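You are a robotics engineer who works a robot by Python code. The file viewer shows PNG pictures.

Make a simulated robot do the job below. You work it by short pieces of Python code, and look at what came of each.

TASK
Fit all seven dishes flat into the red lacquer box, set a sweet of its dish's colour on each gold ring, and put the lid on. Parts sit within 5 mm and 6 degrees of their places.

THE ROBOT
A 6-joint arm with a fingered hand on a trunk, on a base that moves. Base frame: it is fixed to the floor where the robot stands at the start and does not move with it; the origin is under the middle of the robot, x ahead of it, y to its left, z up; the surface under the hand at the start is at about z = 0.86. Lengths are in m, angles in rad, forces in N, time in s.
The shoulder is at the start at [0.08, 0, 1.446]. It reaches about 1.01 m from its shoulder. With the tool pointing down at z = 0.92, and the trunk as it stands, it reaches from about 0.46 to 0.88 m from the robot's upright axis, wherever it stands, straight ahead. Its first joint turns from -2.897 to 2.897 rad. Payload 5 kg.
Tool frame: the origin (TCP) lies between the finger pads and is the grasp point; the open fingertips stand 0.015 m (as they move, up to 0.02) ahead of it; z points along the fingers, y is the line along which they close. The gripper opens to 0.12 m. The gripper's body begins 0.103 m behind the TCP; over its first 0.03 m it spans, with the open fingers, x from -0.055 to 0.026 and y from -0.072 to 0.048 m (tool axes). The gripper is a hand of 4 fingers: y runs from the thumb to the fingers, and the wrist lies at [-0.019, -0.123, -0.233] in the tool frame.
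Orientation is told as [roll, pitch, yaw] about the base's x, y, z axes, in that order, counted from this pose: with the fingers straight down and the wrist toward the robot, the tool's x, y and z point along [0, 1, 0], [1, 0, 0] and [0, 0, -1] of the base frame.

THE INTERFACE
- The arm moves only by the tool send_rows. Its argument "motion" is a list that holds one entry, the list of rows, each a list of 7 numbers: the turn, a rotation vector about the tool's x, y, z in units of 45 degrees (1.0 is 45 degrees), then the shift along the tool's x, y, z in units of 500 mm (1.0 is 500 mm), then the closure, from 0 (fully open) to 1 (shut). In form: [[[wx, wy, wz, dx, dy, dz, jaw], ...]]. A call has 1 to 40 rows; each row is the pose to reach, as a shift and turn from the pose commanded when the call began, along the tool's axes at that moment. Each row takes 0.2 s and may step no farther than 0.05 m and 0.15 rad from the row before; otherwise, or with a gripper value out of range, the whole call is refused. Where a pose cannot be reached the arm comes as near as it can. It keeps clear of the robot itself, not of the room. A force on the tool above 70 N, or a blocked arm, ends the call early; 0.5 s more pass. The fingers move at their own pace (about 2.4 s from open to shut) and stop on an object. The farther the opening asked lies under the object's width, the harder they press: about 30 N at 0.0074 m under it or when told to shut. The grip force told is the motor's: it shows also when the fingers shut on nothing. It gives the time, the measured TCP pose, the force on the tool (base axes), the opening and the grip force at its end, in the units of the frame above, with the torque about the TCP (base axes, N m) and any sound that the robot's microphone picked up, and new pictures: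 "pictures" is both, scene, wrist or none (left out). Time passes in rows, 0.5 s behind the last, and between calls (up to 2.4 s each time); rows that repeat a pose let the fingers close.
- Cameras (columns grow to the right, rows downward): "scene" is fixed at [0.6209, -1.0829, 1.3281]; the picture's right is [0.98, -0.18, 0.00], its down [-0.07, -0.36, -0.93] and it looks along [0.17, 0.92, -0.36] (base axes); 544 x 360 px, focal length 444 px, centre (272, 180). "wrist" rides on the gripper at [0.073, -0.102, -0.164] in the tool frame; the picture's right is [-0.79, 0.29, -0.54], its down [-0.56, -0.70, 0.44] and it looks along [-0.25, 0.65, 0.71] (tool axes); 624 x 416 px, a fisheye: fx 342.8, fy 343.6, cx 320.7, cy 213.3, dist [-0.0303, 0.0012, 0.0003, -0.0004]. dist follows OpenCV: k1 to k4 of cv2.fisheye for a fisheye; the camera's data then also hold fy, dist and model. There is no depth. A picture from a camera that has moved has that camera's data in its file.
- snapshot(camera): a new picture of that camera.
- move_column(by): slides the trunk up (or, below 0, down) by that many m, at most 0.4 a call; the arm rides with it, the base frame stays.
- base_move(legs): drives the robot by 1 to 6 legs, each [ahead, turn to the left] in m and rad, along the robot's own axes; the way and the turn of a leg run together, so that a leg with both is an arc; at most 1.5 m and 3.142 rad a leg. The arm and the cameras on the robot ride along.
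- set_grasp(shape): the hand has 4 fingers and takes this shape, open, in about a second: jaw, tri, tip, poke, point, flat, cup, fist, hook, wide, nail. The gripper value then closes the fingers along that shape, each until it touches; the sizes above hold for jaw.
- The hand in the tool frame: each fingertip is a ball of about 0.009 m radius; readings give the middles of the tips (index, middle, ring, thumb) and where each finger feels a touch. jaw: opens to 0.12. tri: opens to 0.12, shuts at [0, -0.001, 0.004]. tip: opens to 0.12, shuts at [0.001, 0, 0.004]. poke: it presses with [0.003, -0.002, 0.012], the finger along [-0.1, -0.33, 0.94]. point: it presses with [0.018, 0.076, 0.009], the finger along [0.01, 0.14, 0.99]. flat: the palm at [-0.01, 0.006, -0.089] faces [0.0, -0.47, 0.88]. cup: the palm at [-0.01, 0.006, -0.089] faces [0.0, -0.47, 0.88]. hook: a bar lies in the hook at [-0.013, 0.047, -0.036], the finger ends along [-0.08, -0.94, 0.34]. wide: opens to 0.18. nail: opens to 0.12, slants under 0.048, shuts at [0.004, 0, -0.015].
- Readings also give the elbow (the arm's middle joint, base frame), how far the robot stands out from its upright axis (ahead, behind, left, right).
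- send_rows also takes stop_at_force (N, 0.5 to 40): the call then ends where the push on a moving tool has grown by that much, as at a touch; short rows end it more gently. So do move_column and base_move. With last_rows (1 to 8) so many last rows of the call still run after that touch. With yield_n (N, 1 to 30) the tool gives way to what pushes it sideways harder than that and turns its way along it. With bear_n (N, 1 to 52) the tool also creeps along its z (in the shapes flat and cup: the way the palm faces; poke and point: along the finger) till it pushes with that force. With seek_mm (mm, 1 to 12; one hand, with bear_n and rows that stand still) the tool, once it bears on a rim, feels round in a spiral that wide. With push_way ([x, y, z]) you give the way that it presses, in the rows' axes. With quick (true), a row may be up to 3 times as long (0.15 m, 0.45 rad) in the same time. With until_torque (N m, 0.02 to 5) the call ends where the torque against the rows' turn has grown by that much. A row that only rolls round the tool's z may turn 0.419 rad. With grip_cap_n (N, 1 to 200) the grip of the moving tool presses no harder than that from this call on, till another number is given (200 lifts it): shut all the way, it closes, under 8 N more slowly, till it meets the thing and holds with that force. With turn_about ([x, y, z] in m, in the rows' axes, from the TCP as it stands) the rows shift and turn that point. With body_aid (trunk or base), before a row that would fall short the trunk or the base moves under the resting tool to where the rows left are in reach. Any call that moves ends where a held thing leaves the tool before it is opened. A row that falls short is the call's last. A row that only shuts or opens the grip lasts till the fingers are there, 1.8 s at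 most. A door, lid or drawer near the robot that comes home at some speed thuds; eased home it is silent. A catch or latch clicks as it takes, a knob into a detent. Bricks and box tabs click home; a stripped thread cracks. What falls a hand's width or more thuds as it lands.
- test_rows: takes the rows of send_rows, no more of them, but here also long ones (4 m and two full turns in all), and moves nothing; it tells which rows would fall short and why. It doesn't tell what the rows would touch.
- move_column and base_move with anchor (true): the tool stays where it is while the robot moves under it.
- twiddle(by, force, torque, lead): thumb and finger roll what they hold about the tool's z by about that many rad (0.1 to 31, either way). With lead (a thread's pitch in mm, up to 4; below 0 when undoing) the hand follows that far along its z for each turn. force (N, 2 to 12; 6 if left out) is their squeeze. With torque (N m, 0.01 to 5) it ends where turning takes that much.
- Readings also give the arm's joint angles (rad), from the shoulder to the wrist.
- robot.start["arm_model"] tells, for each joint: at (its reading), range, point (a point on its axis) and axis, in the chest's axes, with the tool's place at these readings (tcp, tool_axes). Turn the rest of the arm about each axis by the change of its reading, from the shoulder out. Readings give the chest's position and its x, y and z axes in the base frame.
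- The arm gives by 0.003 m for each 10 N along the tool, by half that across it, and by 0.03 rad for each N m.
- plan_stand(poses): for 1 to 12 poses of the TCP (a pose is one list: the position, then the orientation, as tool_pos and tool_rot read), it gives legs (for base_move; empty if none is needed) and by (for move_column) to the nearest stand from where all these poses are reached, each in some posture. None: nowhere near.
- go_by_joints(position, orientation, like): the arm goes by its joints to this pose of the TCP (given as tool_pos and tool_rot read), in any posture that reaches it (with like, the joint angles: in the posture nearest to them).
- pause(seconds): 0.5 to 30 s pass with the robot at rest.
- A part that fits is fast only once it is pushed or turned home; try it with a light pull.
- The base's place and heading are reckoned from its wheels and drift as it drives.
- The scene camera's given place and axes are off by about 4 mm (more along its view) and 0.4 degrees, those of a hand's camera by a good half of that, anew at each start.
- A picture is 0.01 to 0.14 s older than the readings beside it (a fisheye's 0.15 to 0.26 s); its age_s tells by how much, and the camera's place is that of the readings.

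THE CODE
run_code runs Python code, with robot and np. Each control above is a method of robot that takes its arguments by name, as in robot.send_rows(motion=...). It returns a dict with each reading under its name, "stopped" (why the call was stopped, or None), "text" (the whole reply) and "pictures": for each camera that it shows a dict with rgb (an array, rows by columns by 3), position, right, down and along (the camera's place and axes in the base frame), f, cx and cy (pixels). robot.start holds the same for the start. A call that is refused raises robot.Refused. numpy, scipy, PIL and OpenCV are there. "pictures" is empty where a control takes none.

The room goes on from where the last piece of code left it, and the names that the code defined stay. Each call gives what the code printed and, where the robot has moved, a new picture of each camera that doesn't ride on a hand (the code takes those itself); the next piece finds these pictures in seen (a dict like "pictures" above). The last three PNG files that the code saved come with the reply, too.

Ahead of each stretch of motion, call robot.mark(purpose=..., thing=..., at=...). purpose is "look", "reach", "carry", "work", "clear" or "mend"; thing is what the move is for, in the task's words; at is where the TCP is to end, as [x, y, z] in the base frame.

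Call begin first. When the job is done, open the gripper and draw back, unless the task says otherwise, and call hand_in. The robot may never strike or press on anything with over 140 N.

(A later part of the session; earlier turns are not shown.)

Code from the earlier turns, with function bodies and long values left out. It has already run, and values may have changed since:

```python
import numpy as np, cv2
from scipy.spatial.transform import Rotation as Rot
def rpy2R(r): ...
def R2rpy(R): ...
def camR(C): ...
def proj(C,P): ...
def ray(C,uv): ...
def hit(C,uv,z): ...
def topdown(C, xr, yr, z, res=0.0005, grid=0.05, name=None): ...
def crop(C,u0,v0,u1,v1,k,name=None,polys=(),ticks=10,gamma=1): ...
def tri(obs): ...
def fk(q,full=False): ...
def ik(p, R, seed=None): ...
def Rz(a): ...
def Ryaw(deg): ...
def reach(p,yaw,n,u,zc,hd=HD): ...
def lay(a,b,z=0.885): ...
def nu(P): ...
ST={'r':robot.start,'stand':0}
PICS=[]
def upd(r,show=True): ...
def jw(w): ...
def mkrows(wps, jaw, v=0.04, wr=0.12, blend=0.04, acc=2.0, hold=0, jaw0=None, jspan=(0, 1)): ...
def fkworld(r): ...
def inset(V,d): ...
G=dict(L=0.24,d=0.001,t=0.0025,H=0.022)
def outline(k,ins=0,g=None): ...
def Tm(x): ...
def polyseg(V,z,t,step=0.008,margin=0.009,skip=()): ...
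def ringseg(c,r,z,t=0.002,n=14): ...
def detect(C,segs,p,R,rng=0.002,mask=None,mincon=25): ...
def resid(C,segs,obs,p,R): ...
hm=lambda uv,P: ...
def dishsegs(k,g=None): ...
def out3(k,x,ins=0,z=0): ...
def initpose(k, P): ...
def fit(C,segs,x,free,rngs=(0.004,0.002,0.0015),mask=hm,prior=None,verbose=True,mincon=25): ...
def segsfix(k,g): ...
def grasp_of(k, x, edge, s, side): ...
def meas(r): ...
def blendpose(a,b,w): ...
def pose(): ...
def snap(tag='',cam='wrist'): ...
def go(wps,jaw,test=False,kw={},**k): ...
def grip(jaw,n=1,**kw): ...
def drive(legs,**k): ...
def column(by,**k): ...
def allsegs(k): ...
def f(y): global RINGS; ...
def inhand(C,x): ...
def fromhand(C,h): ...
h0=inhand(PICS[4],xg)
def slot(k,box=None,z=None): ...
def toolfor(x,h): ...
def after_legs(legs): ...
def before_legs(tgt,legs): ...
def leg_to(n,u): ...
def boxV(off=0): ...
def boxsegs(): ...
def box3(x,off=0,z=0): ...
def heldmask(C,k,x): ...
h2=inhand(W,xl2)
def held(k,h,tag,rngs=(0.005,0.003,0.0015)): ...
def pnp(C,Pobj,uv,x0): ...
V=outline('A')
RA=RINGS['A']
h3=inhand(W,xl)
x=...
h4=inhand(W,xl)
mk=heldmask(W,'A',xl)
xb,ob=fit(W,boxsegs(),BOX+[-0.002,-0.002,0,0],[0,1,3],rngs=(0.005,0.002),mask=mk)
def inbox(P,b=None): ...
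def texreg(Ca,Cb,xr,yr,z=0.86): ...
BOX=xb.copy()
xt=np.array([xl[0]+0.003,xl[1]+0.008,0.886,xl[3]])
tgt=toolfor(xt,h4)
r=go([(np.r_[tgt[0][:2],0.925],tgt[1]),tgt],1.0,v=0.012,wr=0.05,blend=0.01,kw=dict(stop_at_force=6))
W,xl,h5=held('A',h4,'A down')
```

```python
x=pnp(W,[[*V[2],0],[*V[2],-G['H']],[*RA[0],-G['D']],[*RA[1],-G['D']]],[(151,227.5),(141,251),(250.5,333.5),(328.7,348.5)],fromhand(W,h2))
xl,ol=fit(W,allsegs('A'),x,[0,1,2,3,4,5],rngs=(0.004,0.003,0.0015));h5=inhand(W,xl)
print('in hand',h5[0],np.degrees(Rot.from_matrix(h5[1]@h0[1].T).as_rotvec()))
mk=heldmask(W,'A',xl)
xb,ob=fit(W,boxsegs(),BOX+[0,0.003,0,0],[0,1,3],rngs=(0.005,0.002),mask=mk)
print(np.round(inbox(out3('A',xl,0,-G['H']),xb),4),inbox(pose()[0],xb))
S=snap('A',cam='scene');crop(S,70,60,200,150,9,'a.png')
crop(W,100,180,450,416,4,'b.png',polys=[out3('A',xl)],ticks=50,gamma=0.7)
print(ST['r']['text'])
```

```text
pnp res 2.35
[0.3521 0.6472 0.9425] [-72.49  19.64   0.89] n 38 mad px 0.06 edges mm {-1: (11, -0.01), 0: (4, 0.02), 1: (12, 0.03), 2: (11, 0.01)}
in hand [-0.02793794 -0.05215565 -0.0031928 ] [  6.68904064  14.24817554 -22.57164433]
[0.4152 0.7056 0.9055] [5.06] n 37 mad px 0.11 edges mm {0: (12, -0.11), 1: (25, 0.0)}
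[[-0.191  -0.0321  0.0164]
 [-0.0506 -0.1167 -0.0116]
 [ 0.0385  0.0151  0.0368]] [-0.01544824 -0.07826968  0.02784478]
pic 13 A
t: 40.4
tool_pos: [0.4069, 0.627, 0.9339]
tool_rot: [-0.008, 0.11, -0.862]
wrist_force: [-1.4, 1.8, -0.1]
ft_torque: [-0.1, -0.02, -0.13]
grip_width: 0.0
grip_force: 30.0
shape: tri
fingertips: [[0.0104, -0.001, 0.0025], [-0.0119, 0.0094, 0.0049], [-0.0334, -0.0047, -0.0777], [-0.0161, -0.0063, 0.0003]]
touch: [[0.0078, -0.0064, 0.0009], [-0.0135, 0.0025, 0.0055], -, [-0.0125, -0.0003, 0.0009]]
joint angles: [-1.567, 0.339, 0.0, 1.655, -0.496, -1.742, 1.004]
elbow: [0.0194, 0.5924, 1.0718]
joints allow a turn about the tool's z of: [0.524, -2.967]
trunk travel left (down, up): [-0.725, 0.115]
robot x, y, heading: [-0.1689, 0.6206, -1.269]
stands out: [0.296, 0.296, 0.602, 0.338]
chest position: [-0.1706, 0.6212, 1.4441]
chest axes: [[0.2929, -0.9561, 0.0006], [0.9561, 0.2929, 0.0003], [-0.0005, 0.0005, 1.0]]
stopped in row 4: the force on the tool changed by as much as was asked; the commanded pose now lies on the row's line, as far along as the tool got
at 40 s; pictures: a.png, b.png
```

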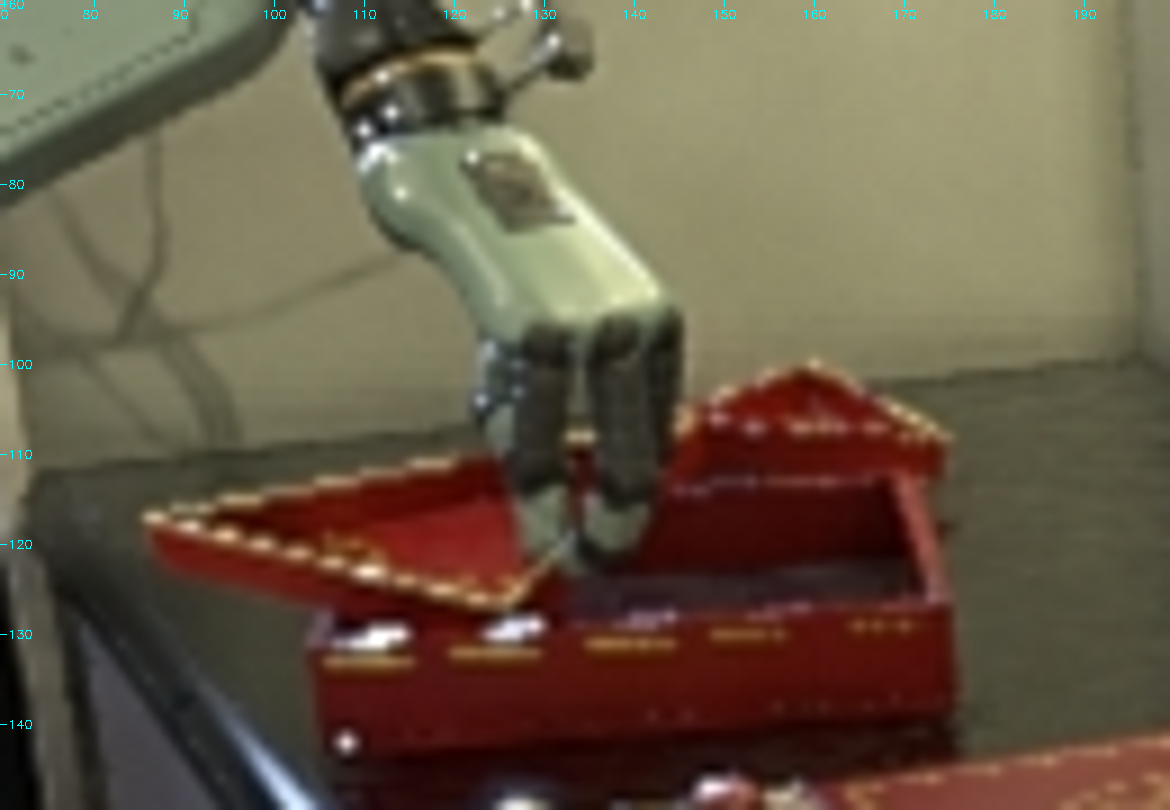

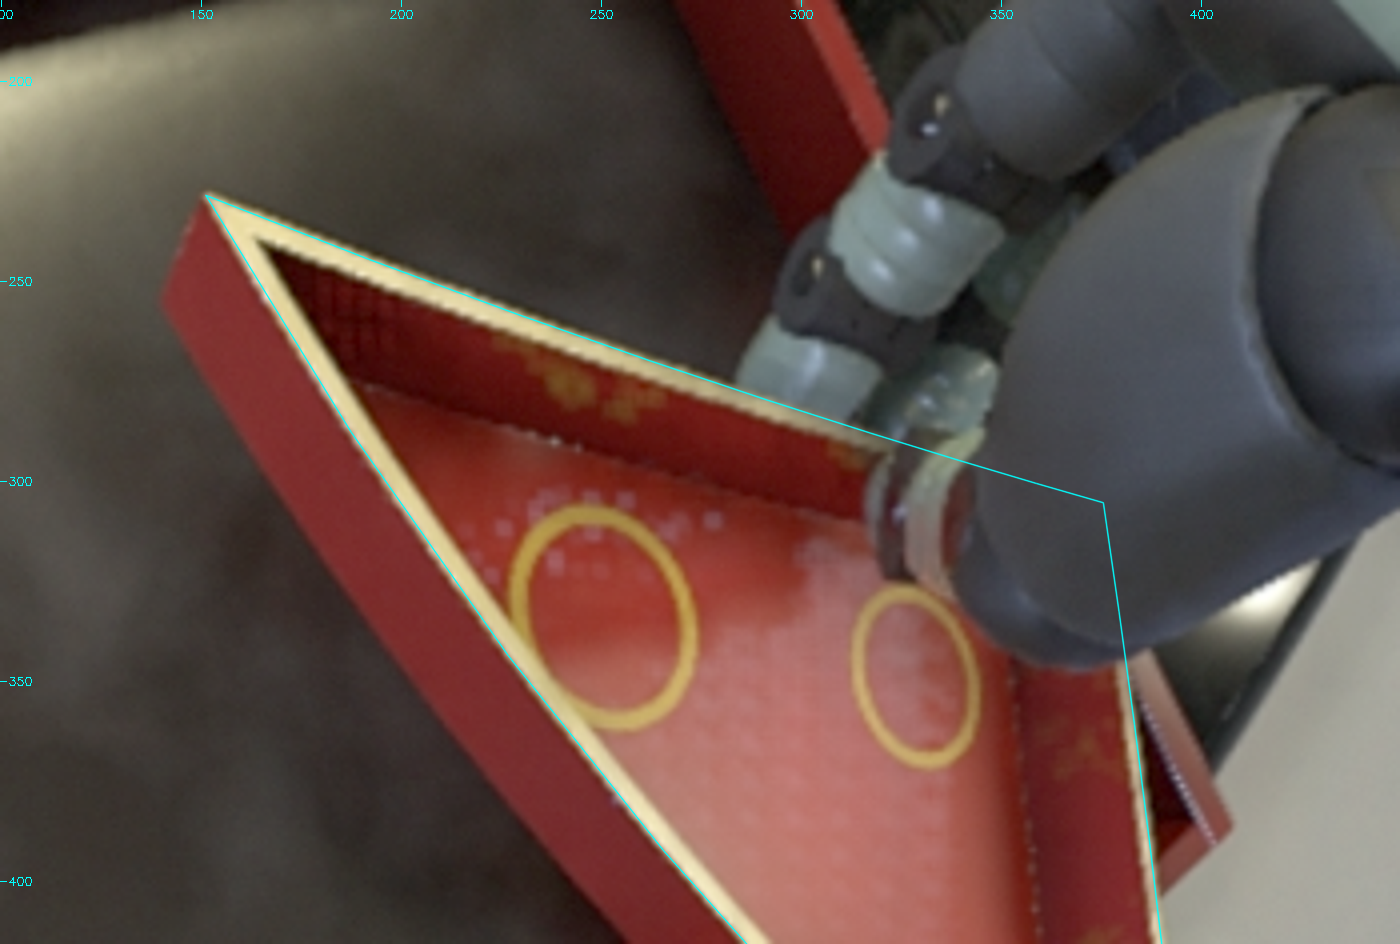

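```python
BOX=np.array([0.4152,0.7056,0.9055,np.radians(5.0)])
r=grip(1.0,5,grip_cap_n=13)
W=snap('A eased');crop(W,0,50,624,416,2,'b.png',polys=[out3('A',fromhand(W,h5)),box3(BOX),box3(BOX,0.008)],ticks=50,gamma=0.7)
```

```text
t 41.7 stop None pos [0.4072, 0.6244, 0.9329] rpy [ -0.3   5.9 -48.9] F [-0.4, 0.6, -1.0] T [-0.05, 0.02, 0.04] w 0.0 gf 13.4
  | mean force: [-0.3, 1.36, -0.88]
  | touch: [[0.0124, 0.0003, 0.0054], [-0.0125, -0.0006, 0.0051], -, [-0.0006, -0.0032, 0.0026]]
  | joints allow a turn about the tool's z of: [0.524, -2.967]
tips [[0.0122, 0.0058, 0.0049], [-0.0127, 0.0064, 0.0051], [-0.0334, -0.0047, -0.0777], [0.0, -0.0105, 0.0032]]
pic 14 A eased
at 42 s; pictures: scene, b.png
```

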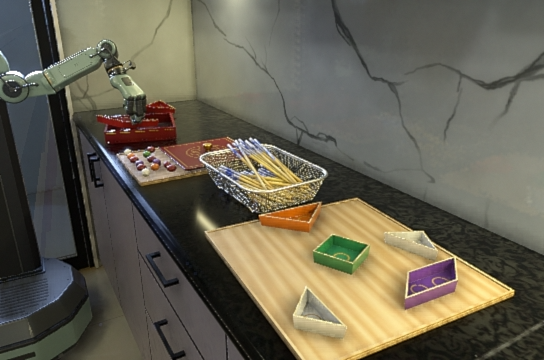

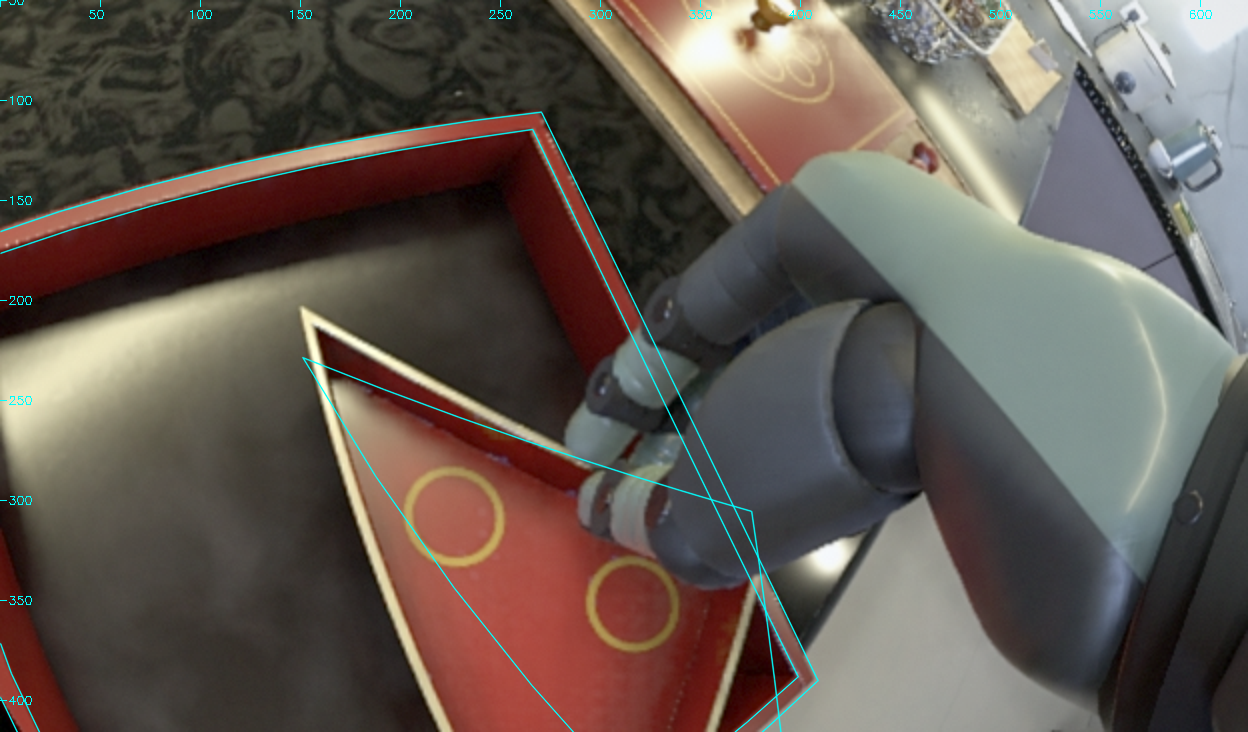

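```python
x=pnp(W,[[*V[2],0],[*RA[0],-G['D']],[*RA[1],-G['D']]],[(150.5,202.5),(227,308),(316,351.5)],fromhand(W,h2))
xl,ol=fit(W,allsegs('A'),x,[0,1,2,3,4,5],rngs=(0.004,0.003,0.0015));h5=inhand(W,xl)
print('in hand',h5[0],np.degrees(Rot.from_matrix(h5[1]@h0[1].T).as_rotvec()))
def tipsin(h,tips=None):
    tips=np.array(ST['r']['fingertips']) if tips is None else tips
    return np.round((tips[[0,1,3]]-h[0])@h[1],4)
print('tips in dish frame',tipsin(h5),'at first',tipsin(h0,PICS[4]['tips']))
print(np.round(inbox(out3('A',xl,0,-G['H'])),4),inbox(pose()[0]))
crop(W,100,180,450,416,3,'b.png',polys=[out3('A',xl)],ticks=50,gamma=0.7)
```

```text
pnp res 0.0
[0.3693 0.6687 0.9271] [-91.84  -6.67   7.31] n 45 mad px 0.06 edges mm {-1: (17, -0.03), 0: (3, 0.02), 1: (11, 0.02), 2: (14, 0.02)}
in hand [-0.00017062 -0.05730735  0.01156581] [-6.18715083 -9.55684205 -1.79523002]
tips in dish frame [[ 0.0383  0.0521  0.0016]
 [ 0.0553  0.0345 -0.0027]
 [ 0.0351  0.032   0.0031]] at first [[ 0.0361  0.0535 -0.008 ]
 [ 0.0531  0.037  -0.0068]
 [ 0.0331  0.0345 -0.0056]]
[[-0.1637  0.018   0.0073]
 [-0.0609 -0.1128  0.0069]
 [ 0.0678 -0.0116 -0.0217]] [-0.01454802 -0.07973004  0.02697855]
at 42 s; pictures: b.png
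```

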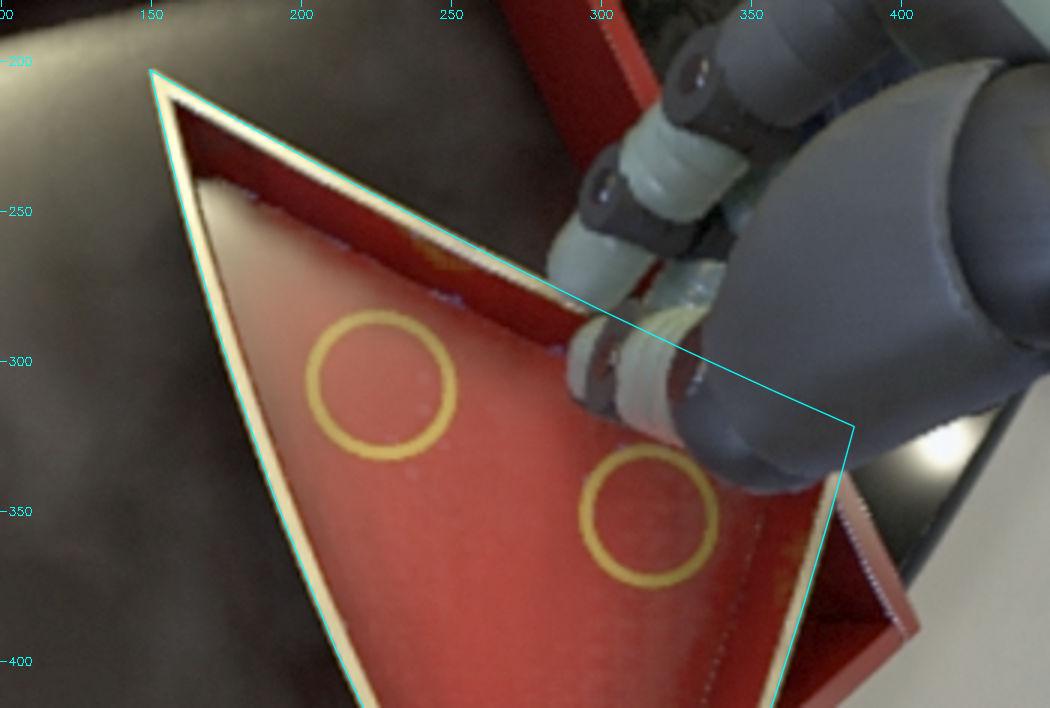

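```python
p,R=pose();Rb=Rz(BOX[3])
t1=(p+Rb@[0.016,0.012,-0.022],Rz(np.radians(-22))@R)
go([t1],1.0,v=0.005,wr=0.04,test=True)
r=go([t1],1.0,v=0.005,wr=0.04,kw=dict(stop_at_force=10));print(r['fingertips'])
W=snap('A drawn');crop(W,0,50,624,416,2,'b.png',polys=[out3('A',fromhand(W,h5)),box3(BOX),box3(BOX,0.008)],ticks=50,gamma=0.7)
```

```text
12 every row is in reach
fingertips at the last pose, as now bent (base frame): [[0.435, 0.637, 0.904], [0.412, 0.628, 0.904], [0.392, 0.625, 0.988], [0.418, 0.648, 0.908]]
t 44.5 stop None pos [0.4214, 0.6377, 0.9098] rpy [ -0.3   5.8 -70.8] F [-0.5, -0.7, -0.6] T [0.02, 0.0, 0.03] w 0.0 gf 13.2
  | touch: [[0.0101, -0.0019, 0.0048], [-0.014, 0.0004, 0.0064], -, [0.0012, -0.0033, 0.0055]]
  | joints allow a turn about the tool's z of: [0.524, -3.665]
[[0.0126, 0.0054, 0.0039], [-0.0127, 0.0064, 0.0051], [-0.0334, -0.0047, -0.0777], [0.0, -0.011, 0.0044]]
pic 15 A drawn
at 45 s; pictures: scene, b.png
```

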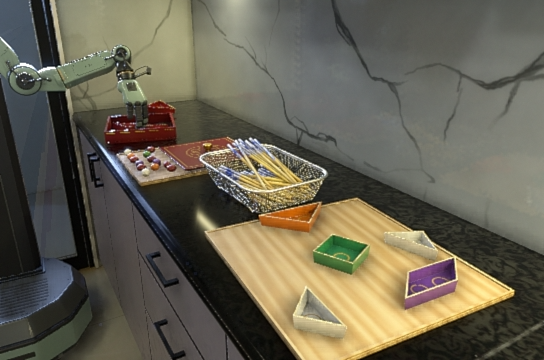

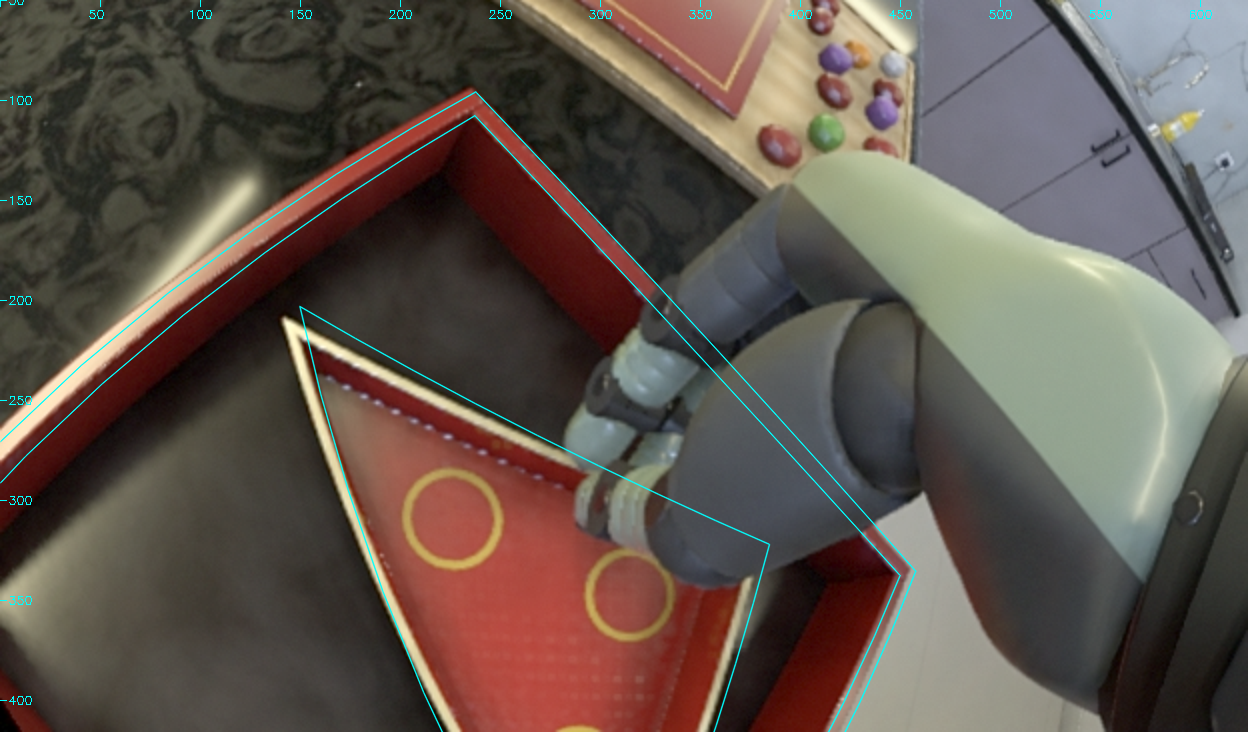

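```python
x=pnp(W,[[*V[2],0],[*RA[0],-G['D']],[*RA[1],-G['D']]],[(141,207.5),(226.3,309),(315,347.5)],fromhand(W,h5))
xl,ol=fit(W,allsegs('A'),x,[0,1,2,3,4,5],rngs=(0.004,0.003,0.0015));h6=inhand(W,xl)
mk=heldmask(W,'A',xl)
xb,ob=fit(W,boxsegs(),BOX,[0,1,3],rngs=(0.004,0.002),mask=mk)
xb2,ob=fit(W,boxsegs(),xb,[0,1,2,3],rngs=(0.002,),mask=mk)
print('tips in dish frame',tipsin(h6))
print(np.round(inbox(out3('A',xl,0,-G['H']),xb),4),inbox(pose()[0],xb))
```

```text
pnp res 0.0
[0.3987 0.6913 0.8982] [-109.27   -8.28    2.84] n 43 mad px 0.01 edges mm {-1: (15, -0.0), 0: (4, 0.01), 1: (11, -0.0), 2: (13, 0.01)}
[0.4181 0.7066 0.9055] [4.69] n 30 mad px 0.13 edges mm {0: (10, 0.02), 1: (20, -0.01)}
[0.33   0.8557 1.0838] [4.68] n 30 mad px 0.00 edges mm {0: (10, -0.0), 1: (20, 0.0)}
tips in dish frame [[ 0.0397  0.0525  0.0015]
 [ 0.0557  0.0332 -0.0021]
 [ 0.035   0.0325  0.0035]]
[[-0.1139  0.0659 -0.0375]
 [-0.0537 -0.0881 -0.0195]
 [ 0.101  -0.0296 -0.0373]] [-0.00187006 -0.06901661  0.00482009]
at 45 s; pictures: none, as the robot has not moved
```

```python
BOX=xb.copy();ZR=0.8925
def pinchpt(h):  # TCP in dish frame
    return h[1].T@(-h[0])
# flat dish, same hyp position
p,R=pose();pp=pinchpt(h6);xf=np.array([xl[0],xl[1],ZR,xl[3]])
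Pn=Tm(xf)[0]+Tm(xf)[1]@pp;print(Pn,p)
yaw=np.degrees(R2rpy(R)[2])
r=go([(Pn+[0,0.002,-0.001],Ryaw(yaw))],1.0,v=0.004,wr=0.04,kw=dict(stop_at_force=8));print(r['fingertips'])
W=snap('A flat')
xl,ol=fit(W,allsegs('A'),np.r_[xf+[0,0.002,0,0],0,0],[0,1,2,3,4,5],rngs=(0.005,0.003,0.0015));h7=inhand(W,xl)
mk=heldmask(W,'A',xl)
xb,ob=fit(W,boxsegs(),BOX,[0,1,3],rngs=(0.004,0.002),mask=mk)
print('tips in dish frame',tipsin(h7))
print(np.round(inbox(out3('A',xl,0,-G['H']),xb),4),inbox(pose()[0],xb))
crop(W,0,50,624,416,2,'b.png',polys=[out3('A',xl),box3(xb),box3(xb,0.008)],ticks=50,gamma=0.7)
```

```text
[0.42147239 0.63643329 0.89786302] [0.4219047  0.6376948  0.91032009]
t 46.1 stop None pos [0.4223, 0.6391, 0.9001] rpy [  0.    0.1 -71. ] F [-1.8, -0.8, 4.7] T [0.04, -0.04, 0.01] w 0.0 gf 13.0
  | touch: [[0.011, -0.0013, 0.0041], [-0.0121, 0.0011, 0.0053], -, [0.0021, -0.003, 0.0034]]
  | joints allow a turn about the tool's z of: [0.698, -3.665]
[[0.0119, 0.0049, 0.0054], [-0.0113, 0.0082, 0.0049], [-0.0334, -0.0047, -0.0777], [-0.0003, -0.0097, 0.0044]]
pic 16 A flat
[0.4002 0.6915 0.8909] [-109.81   -0.19   -0.17] n 45 mad px 0.04 edges mm {-1: (17, 0.01), 0: (4, -0.03), 1: (11, 0.01), 2: (13, 0.01)}
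[0.4167 0.7059 0.9055] [5.] n 30 mad px 0.01 edges mm {0: (10, 0.03), 1: (20, 0.0)}
tips in dish frame [[0.0391 0.0508 0.0015]
 [0.0562 0.0348 0.002 ]
 [0.0354 0.0322 0.0026]]
[[-0.108   0.0718 -0.0397]
 [-0.0506 -0.0843 -0.039 ]
 [ 0.1054 -0.0269 -0.0387]] [-0.00072429 -0.06785325 -0.00742859]
at 46 s; pictures: scene, b.png
```

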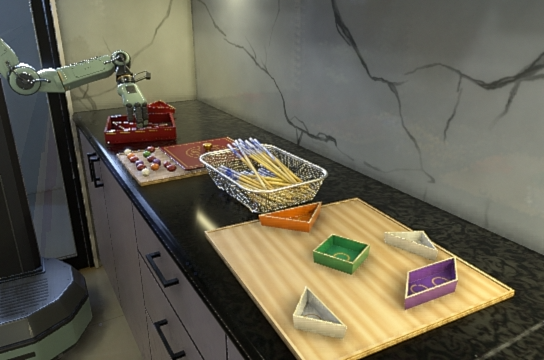

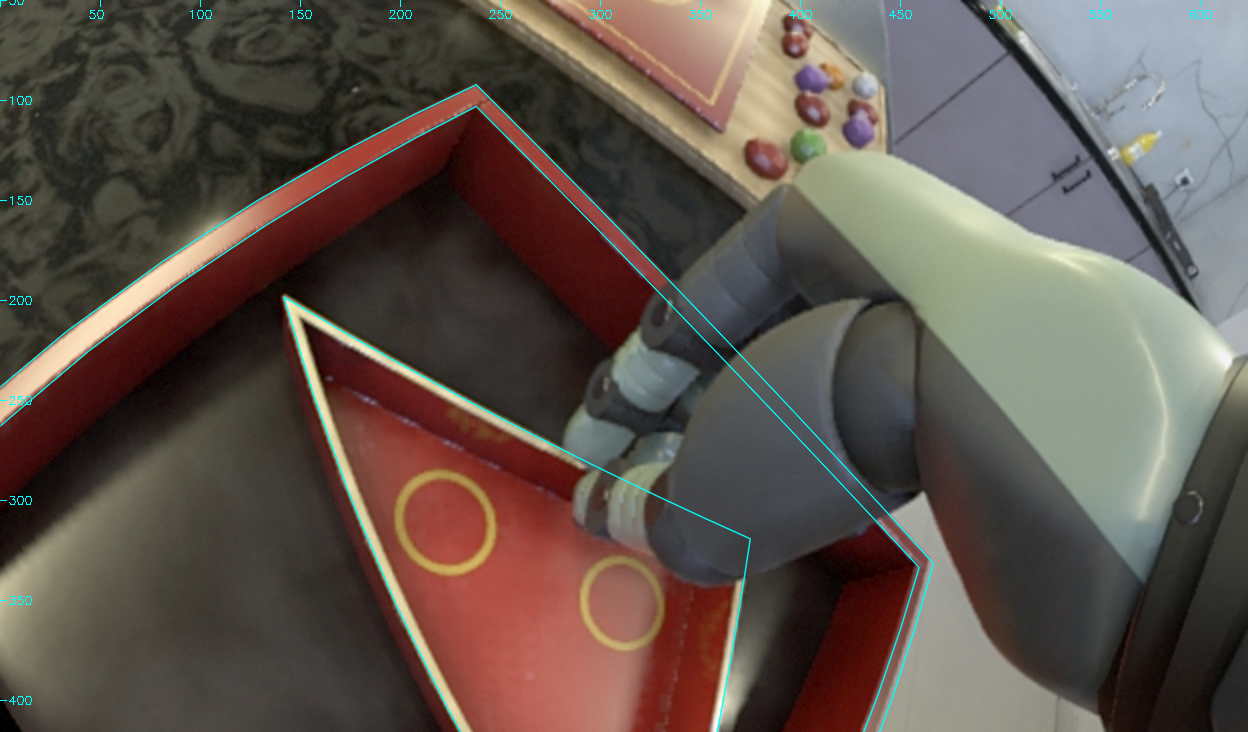

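```python
BOX=xb.copy();ZR=0.891
def flat(x): return np.array(x[:4],float)
def boxpose(rel,b=None):  # rel: x,y,yaw in the box frame
    b=BOX if b is None else b;P=b[:2]+Rz(b[3])[:2,:2]@np.array(rel[:2]);return np.array([P[0],P[1],ZR,b[3]+rel[2]])
def relpose(x,b=None):
    b=BOX if b is None else b;P=Rz(-b[3])[:2,:2]@(x[:2]-b[:2]);return np.array([P[0],P[1],(x[3]-b[3]+np.pi)%(2*np.pi)-np.pi])
def movedish(xfrom,xto,dz=0):
    p,R=pose();Q=Rz(xto[3]-xfrom[3]);P=np.r_[xto[:2],0]+Q@(p-np.r_[xfrom[:2],0]);P[2]+=dz
    return P,Q@R
def Arel(yh,yaw): a=np.radians(yaw);return [0.039*np.cos(a),yh+0.039*np.sin(a),a]
wps=[movedish(xl,boxpose(Arel(yh,yaw)),0.0012) for yh,yaw in ((0.05,-106),(0.08,-97),(0.108,-90))]
r=go(wps,1.0,v=0.012,wr=0.06,kw=dict(stop_at_force=8));print(r['fingertips'])
W=snap('A near')
xl,ol=fit(W,allsegs('A'),boxpose(Arel(0.108,-90)),[0,1,2,3],rngs=(0.006,0.003,0.0015));h7=inhand(W,xl)
mk=heldmask(W,'A',xl)
xb,ob=fit(W,boxsegs(),BOX,[0,1,3],rngs=(0.005,0.002),mask=mk)
print(np.round(inbox(out3('A',xl,0,-G['H']),xb),4),np.degrees(relpose(xl,xb)[2]))
crop(W,0,50,624,416,2,'b.png',polys=[out3('A',xl),box3(xb),box3(xb,0.008)],ticks=50,gamma=0.7)
```

```text
t 49.5 stop stopped in row 7: the force on the tool changed by as much as was asked; the commanded pose now lies on the row's line, as far along as the tool got pos [0.4401, 0.6932, 0.8981] rpy [ -0.1   0.  -55.7] F [-0.1, 1.4, 3.3] T [0.02, -0.01, 0.05] w 0.0 gf 12.8
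  | touch: [[0.0121, -0.0008, 0.0055], [-0.0105, 0.0001, 0.0043], -, [0.0012, -0.0029, 0.0039]]
  | joints allow a turn about the tool's z of: [1.047, -3.142]
  | stopped in row 7: the force on the tool changed by as much as was asked; the commanded pose now lies on the row's line, as far along as the tool got
[[0.0117, 0.0055, 0.0051], [-0.0114, 0.0064, 0.005], [-0.0334, -0.0047, -0.0777], [0.0012, -0.0106, 0.0042]]
pic 17 A near
[0.4091 0.7688 0.8898] [-85.03] n 2 mad px 0.00 edges mm {-1: (2, 0.0)}
[0.4169 0.7044 0.9055] [5.02] n 44 mad px 0.13 edges mm {0: (4, -1.0), 1: (29, 0.0), 2: (11, -0.0)}
[[-0.1197  0.104  -0.0402]
 [-0.0022 -0.0137 -0.0402]
 [ 0.1155  0.1038 -0.0402]] -90.05386820013435
at 49 s; pictures: scene, b.png
```

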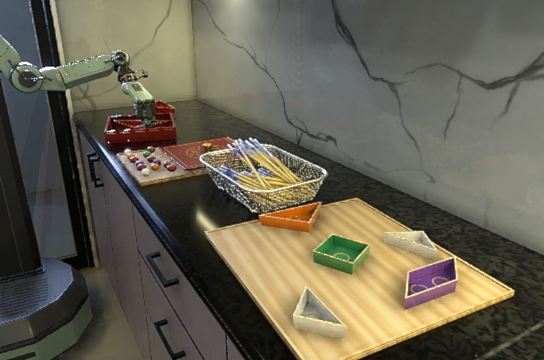

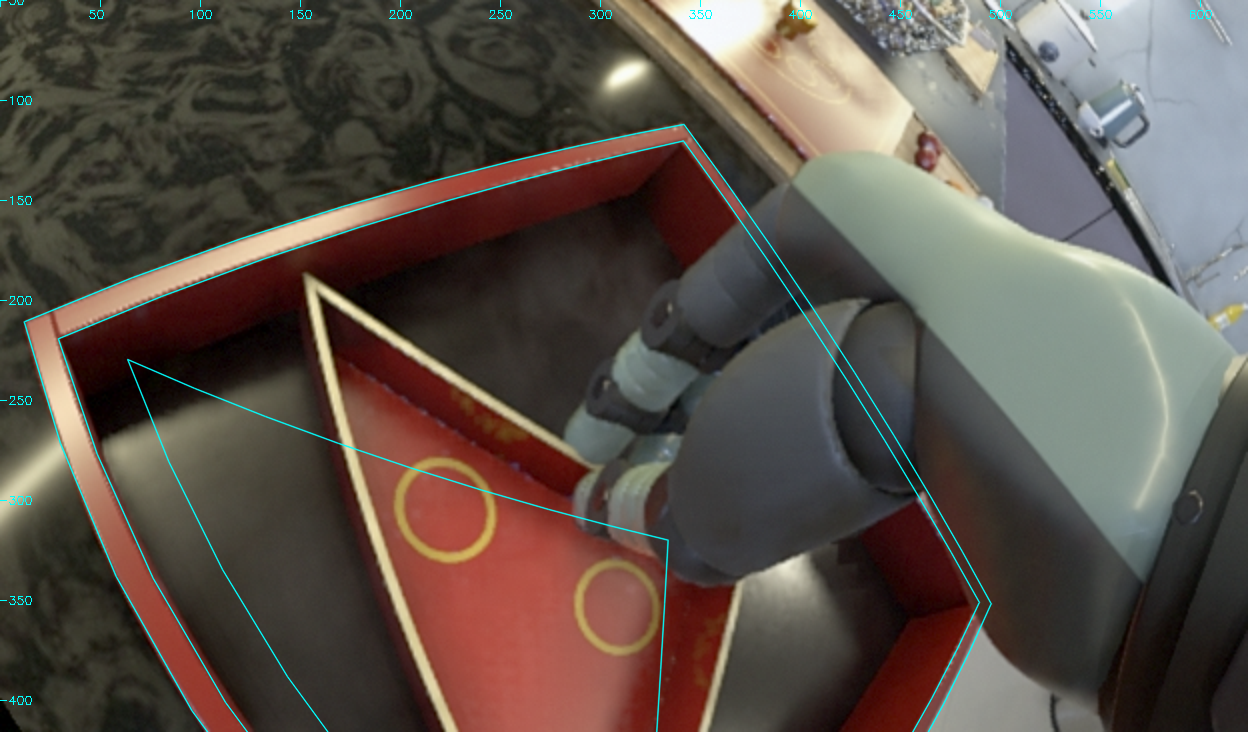

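```python
x=pnp(W,[[*V[2],0],[*RA[0],-G['D']],[*RA[1],-G['D']]],[(151.5,185.5),(222.5,304.5),(308.5,353.5)],np.r_[boxpose(Arel(0.06,-104)),0,0])
xl,ol=fit(W,allsegs('A'),x,[0,1,2,3,4,5],rngs=(0.004,0.003,0.0015));h7=inhand(W,xl)
mk=heldmask(W,'A',xl)
xb,ob=fit(W,boxsegs(),BOX,[0,1,2,3],rngs=(0.005,0.002),mask=mk)
print(np.round(inbox(out3('A',xl,0,-G['H']),xb),4),np.degrees(relpose(xl,xb)[2]));print(tipsin(h7))
crop(W,10,100,250,300,6,'b.png',polys=[out3('A',xl),box3(xb),box3(xb,0.008),box3(xb,0,-0.04)],ticks=50,gamma=0.6)
```

```text
pnp res 0.0
[0.409  0.7421 0.8923] [-9.933e+01 -1.000e-02 -4.900e-01] n 47 mad px 0.03 edges mm {-1: (19, -0.02), 0: (3, 0.09), 1: (11, -0.01), 2: (14, 0.01)}
[0.4172 0.7045 0.9049] [5.02] n 44 mad px 0.11 edges mm {0: (4, 0.02), 1: (29, -0.0), 2: (11, -0.01)}
[[-0.109   0.1051 -0.0381]
 [-0.0242 -0.0379 -0.0372]
 [ 0.1188  0.0469 -0.0361]] -104.34987276283496
[[0.0384 0.0517 0.0004]
 [0.0549 0.0356 0.0007]
 [0.0339 0.033  0.0014]]
at 49 s; pictures: b.png
```

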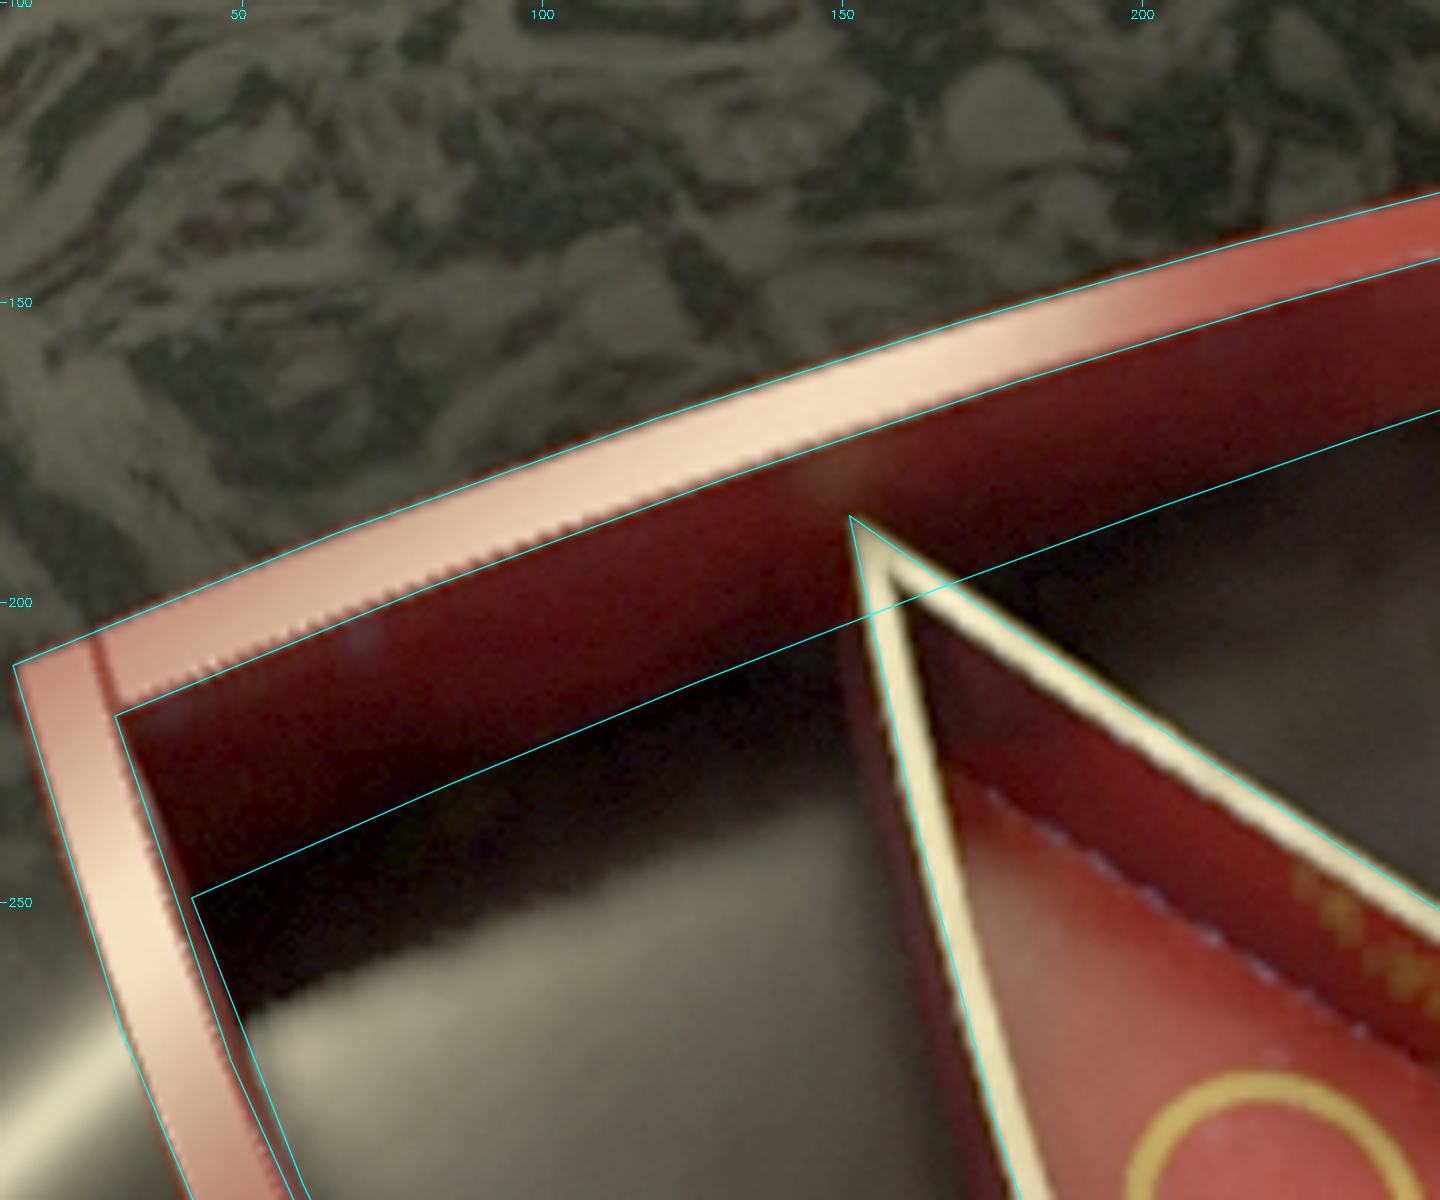

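```python
BOX=xb.copy()
wps=[movedish(xl,boxpose(np.array(Arel(yh,yaw))+[dx,0,0]),0.0015) for yh,yaw,dx in ((0.08,-101,-0.001),(0.095,-95,-0.0015),(0.11,-89,-0.001))]
r=go(wps,1.0,v=0.01,wr=0.06,kw=dict(stop_at_force=8));print(r['fingertips'])
W=snap('A near2')
xl,ol=fit(W,allsegs('A'),fromhand(W,h7),[0,1,2,3,4,5],rngs=(0.006,0.004,0.003,0.0015));h8=inhand(W,xl)
mk=heldmask(W,'A',xl)
xb,ob=fit(W,boxsegs(),BOX,[0,1,3],rngs=(0.005,0.002),mask=mk)
print(np.round(inbox(out3('A',xl,0,-G['H']),xb),4),np.degrees(relpose(xl,xb)[2]))
crop(W,0,50,624,416,2,'b.png',polys=[out3('A',xl),box3(xb),box3(xb,0.008)],ticks=50,gamma=0.7)
```

```text
t 51.9 stop None pos [0.4539, 0.7367, 0.8979] rpy [ -0.1  -0.1 -40.7] F [-0.8, -0.5, -1.3] T [-0.04, -0.01, 0.02] w 0.0 gf 13.2
  | touch: [[0.0108, 0.0, 0.0044], [-0.0109, 0.0001, 0.003], -, [0.0, -0.0033, 0.0038]]
  | joints allow a turn about the tool's z of: [1.047, -2.618]
[[0.0109, 0.0056, 0.0053], [-0.0112, 0.0061, 0.0037], [-0.0334, -0.0047, -0.0777], [-0.0007, -0.0106, 0.0031]]
pic 18 A near2
[0.4117 0.7755 0.8928] [-85.99  -1.08  -0.35] n 47 mad px 0.02 edges mm {-1: (19, 0.0), 0: (3, 0.0), 1: (11, 0.02), 2: (14, 0.0)}
[0.4187 0.7073 0.9049] [5.84] n 35 mad px 0.14 edges mm {1: (21, 0.01), 2: (14, 0.03)}
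[[-0.1162  0.1108 -0.0379]
 [-0.0024 -0.0104 -0.0351]
 [ 0.1189  0.1033 -0.0368]] -91.83432100811126
at 52 s; pictures: scene, b.png
```

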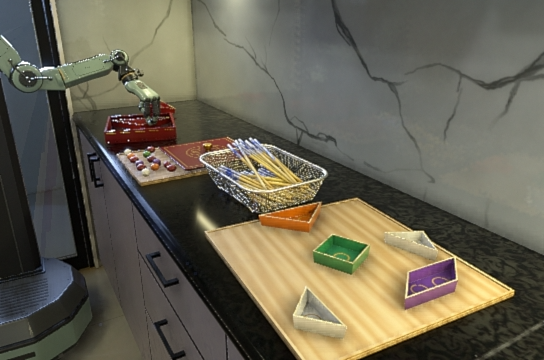

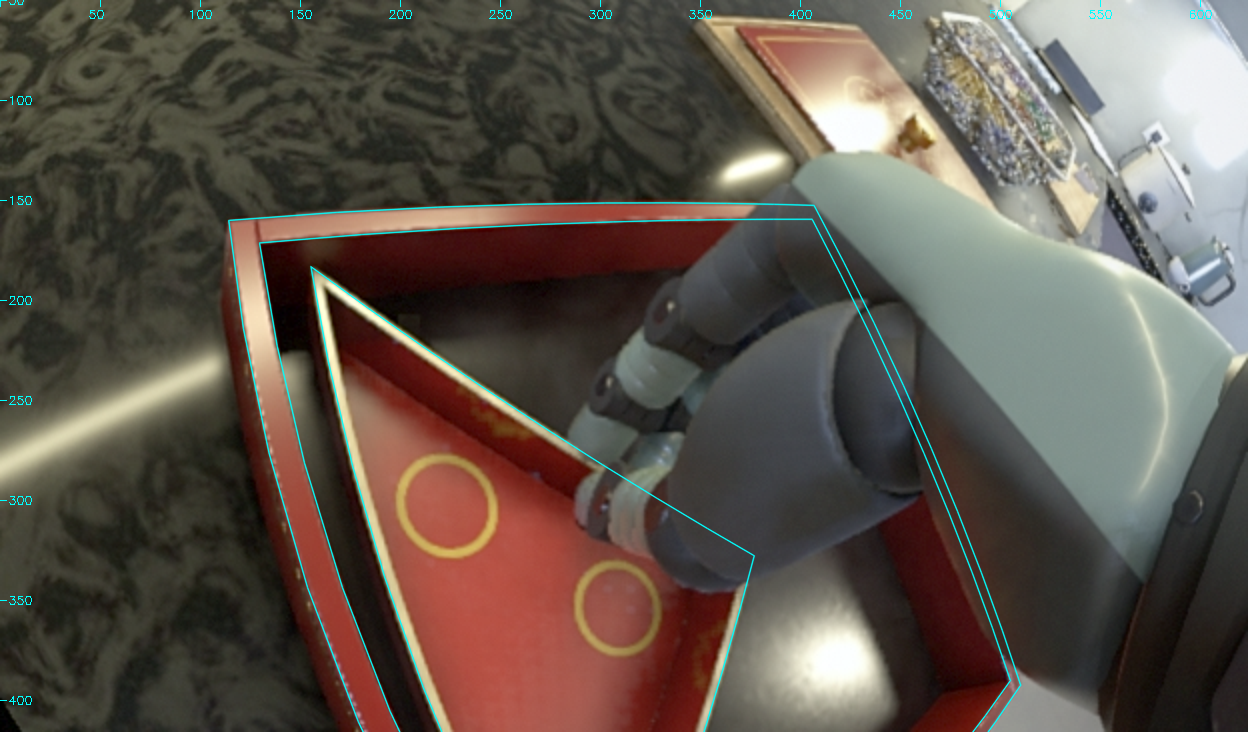

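```python
BOX=xb.copy()
wps=[movedish(xl,boxpose(np.array(Arel(0.1205,-89.3))+[-0.0005,0,0]),-0.001)]
r=go(wps,1.0,v=0.005,wr=0.06,kw=dict(stop_at_force=6));print(r['fingertips'])
W=snap('A home')
xl,ol=fit(W,allsegs('A'),fromhand(W,h8),[0,1,2,3,4,5],rngs=(0.004,0.003,0.0015));h8=inhand(W,xl)
mk=heldmask(W,'A',xl)
xb,ob=fit(W,boxsegs(),BOX,[0,1,3],rngs=(0.005,0.002),mask=hm)
print(np.round(inbox(out3('A',xl,0,-G['H']),xb),4),np.degrees(relpose(xl,xb)[2]))
crop(W,100,130,340,416,4,'b.png',ticks=50,gamma=0.6)
```

```text
t 53.3 stop None pos [0.4558, 0.7483, 0.8979] rpy [ -0.4  -0.1 -38.4] F [-1.9, -3.6, -0.7] T [-0.04, 0.0, -0.04] w 0.0 gf 13.5
  | touch: [[0.0111, 0.0003, 0.0041], [-0.011, -0.0003, 0.004], -, [0.0006, -0.0023, 0.0034]]
  | joints allow a turn about the tool's z of: [0.873, -2.618]
[[0.0109, 0.0056, 0.0053], [-0.0112, 0.0061, 0.0037], [-0.0334, -0.0047, -0.0777], [-0.0007, -0.0106, 0.0031]]
pic 19 A home
[0.411  0.7863 0.8926] [-83.41   1.76   0.47] n 41 mad px 0.09 edges mm {-1: (19, 0.04), 0: (3, 0.03), 1: (12, -0.0), 2: (7, 0.05)}
[0.4161 0.7072 0.9049] [5.13] n 23 mad px 0.10 edges mm {0: (1, -0.87), 1: (16, -0.0), 2: (6, -0.02)}
[[-0.1167  0.116  -0.035 ]
 [ 0.0039  0.0015 -0.0392]
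 [ 0.1184  0.122  -0.0361]] -88.53619968004647
at 53 s; pictures: scene, b.png
```

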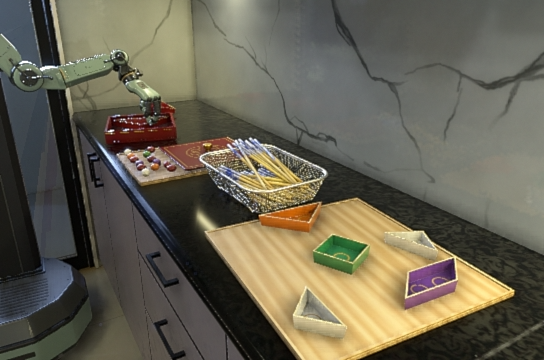

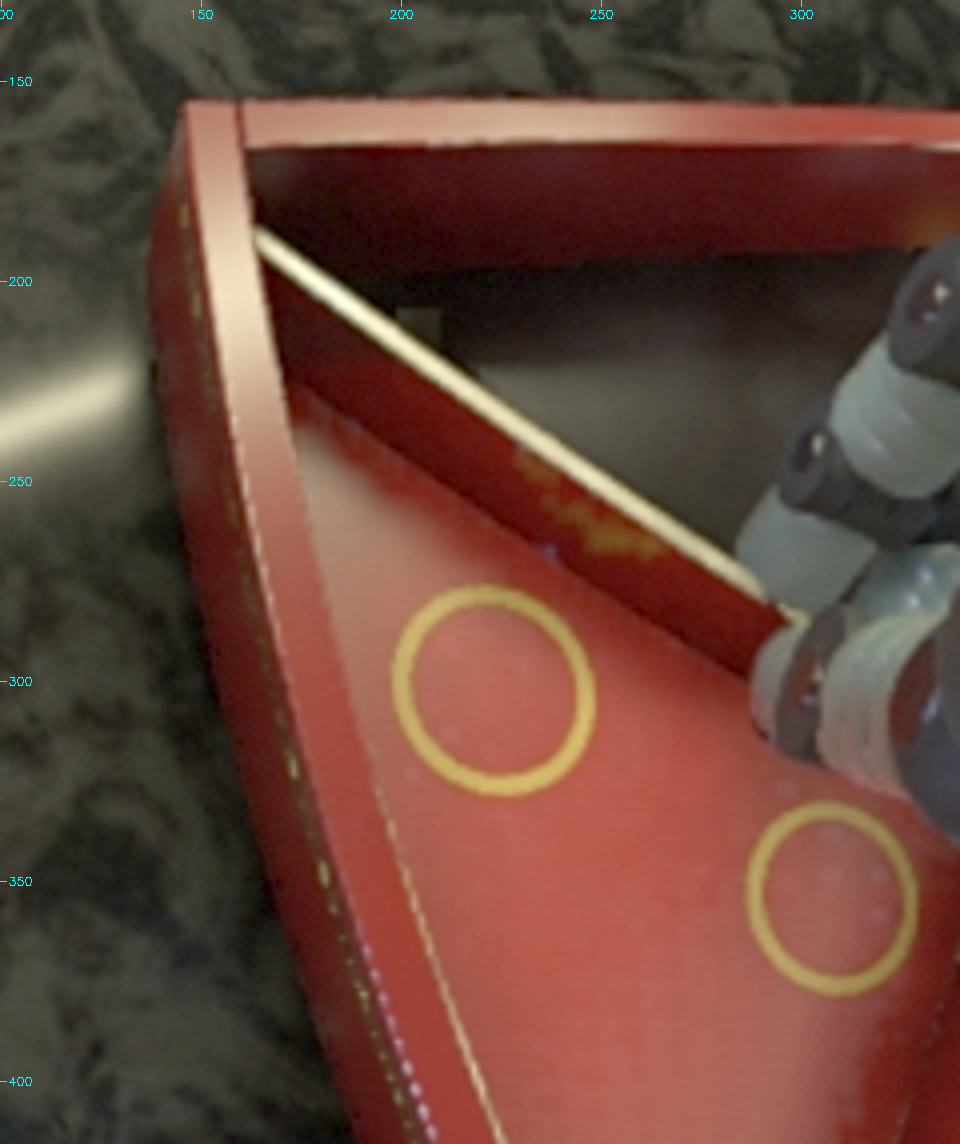

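```python
def wallmask(C,b,base=hm,m=0.004):
    c=inbox(C['position'],b)
    def f(uv,P):
        if base(uv,P): return True
        q=inbox(P,b)
        if q[2]>0: return False
        X=q+(c-q)*(-q[2])/(c[2]-q[2])
        return max(abs(X[0]),abs(X[1]))>G['Li']/2-m
    return f
xb,ob=fit(W,boxsegs(),xb,[0,1,3],rngs=(0.002,0.0015),mask=hm)
xl,ol=fit(W,allsegs('A'),xl[:4],[0,1,2,3],rngs=(0.003,0.0015),mask=wallmask(W,xb))
print(np.round(inbox(out3('A',xl,0,-G['H']),xb),4),np.degrees(relpose(xl,xb)[2]))
```

```text
[0.4161 0.7072 0.9049] [5.16] n 23 mad px 0.11 edges mm {0: (1, -0.8), 1: (16, 0.01), 2: (6, -0.0)}
[0.411  0.7871 0.8919] [-84.07] n 33 mad px 0.11 edges mm {-1: (19, -0.03), 0: (3, 0.03), 1: (11, 0.01)}
[[-0.116   0.1174 -0.0375]
 [ 0.0031  0.0014 -0.0375]
 [ 0.1191  0.1206 -0.0375]] -89.22671781090361
at 53 s; pictures: none, as the robot has not moved
```

```python
BOX=xb.copy();p,R=pose()
r=go([(p+Rz(BOX[3])@[-0.0022,-0.0003,0],Rz(np.radians(-1.6))@R)],1.0,v=0.005,wr=0.06)
robot.mark(purpose='clear',thing='large red dish',at=[0.455,0.76,0.97])
grip(jw(0.024),1)
p,R=pose()
robot.mark(purpose='reach',thing='second large red dish',at=[0.46,1.1,0.89])
r=go([(p+[0,0,0.05],R),([0.43,0.80,1.04],Ryaw(-10))],jw(0.04),jaw0=jw(0.024),jspan=(0.4,1),hold=1)
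W=snap('after A')
xb,ob=fit(W,boxsegs(),BOX,[0,1,3],rngs=(0.006,0.003,0.002),mask=hm)
xl,ol=fit(W,allsegs('A'),slot('A',xb,ZR),[0,1,2,3],rngs=(0.005,0.003,0.0015),mask=wallmask(W,xb))
print(np.round(inbox(out3('A',xl,0,-G['H']),xb),4),np.degrees(relpose(xl,xb)[2]))
crop(W,0,0,624,416,2,'b.png',polys=[out3('A',xl),box3(xb),box3(xb,0.008)],ticks=50,gamma=0.7)
topdown(W,(0.2,0.75),(0.5,1.3),0.885,res=0.0006,name='a.png')
```

```text
t 54.1 stop None pos [0.4546, 0.7492, 0.8989] rpy [ -0.2   0.1 -39.7] F [0.7, -2.9, -1.4] T [-0.04, 0.02, 0.02] w 0.0 gf 13.1
  | touch: [[0.0113, 0.0, 0.0045], [-0.0106, 0.0001, 0.0041], -, [0.0007, -0.0036, 0.0037]]
  | joints allow a turn about the tool's z of: [0.873, -2.618]
t 55.6 stop None pos [0.4529, 0.7503, 0.898] rpy [ -0.1   0.1 -39.7] F [0.3, -0.1, 0.5] T [0.02, -0.03, -0.01] w 0.024 gf 0.2
  | mean force: [0.59, -1.22, -0.54]
  | joints allow a turn about the tool's z of: [0.873, -2.618]
tips [[0.0105, 0.0212, 0.0053], [-0.0109, 0.0207, 0.0044], [-0.0329, -0.0077, -0.0652], [-0.0001, -0.0216, 0.0032]]
t 57.6 stop None pos [0.4279, 0.8014, 1.0395] rpy [ -0.1  -0.2 -10. ] F [0.5, -0.3, 0.6] T [0.03, 0.02, -0.01] w 0.0393 gf 0.0
  | joints allow a turn about the tool's z of: [0.873, -2.443]
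pic 20 after A
[0.4189 0.7044 0.9049] [6.46] n 26 mad px 0.12 edges mm {0: (11, 0.21), 1: (9, 0.03), 2: (6, 0.1)}
[0.4096 0.7869 0.8943] [-84.] n 60 mad px 0.09 edges mm {-1: (40, 0.02), 0: (9, 0.09), 1: (11, -0.11)}
[[-0.1172  0.1229 -0.0351]
 [-0.0006  0.0044 -0.0351]
 [ 0.1179  0.121  -0.0351]] -90.46026954941549
at 58 s; pictures: scene, b.png, a.png
```

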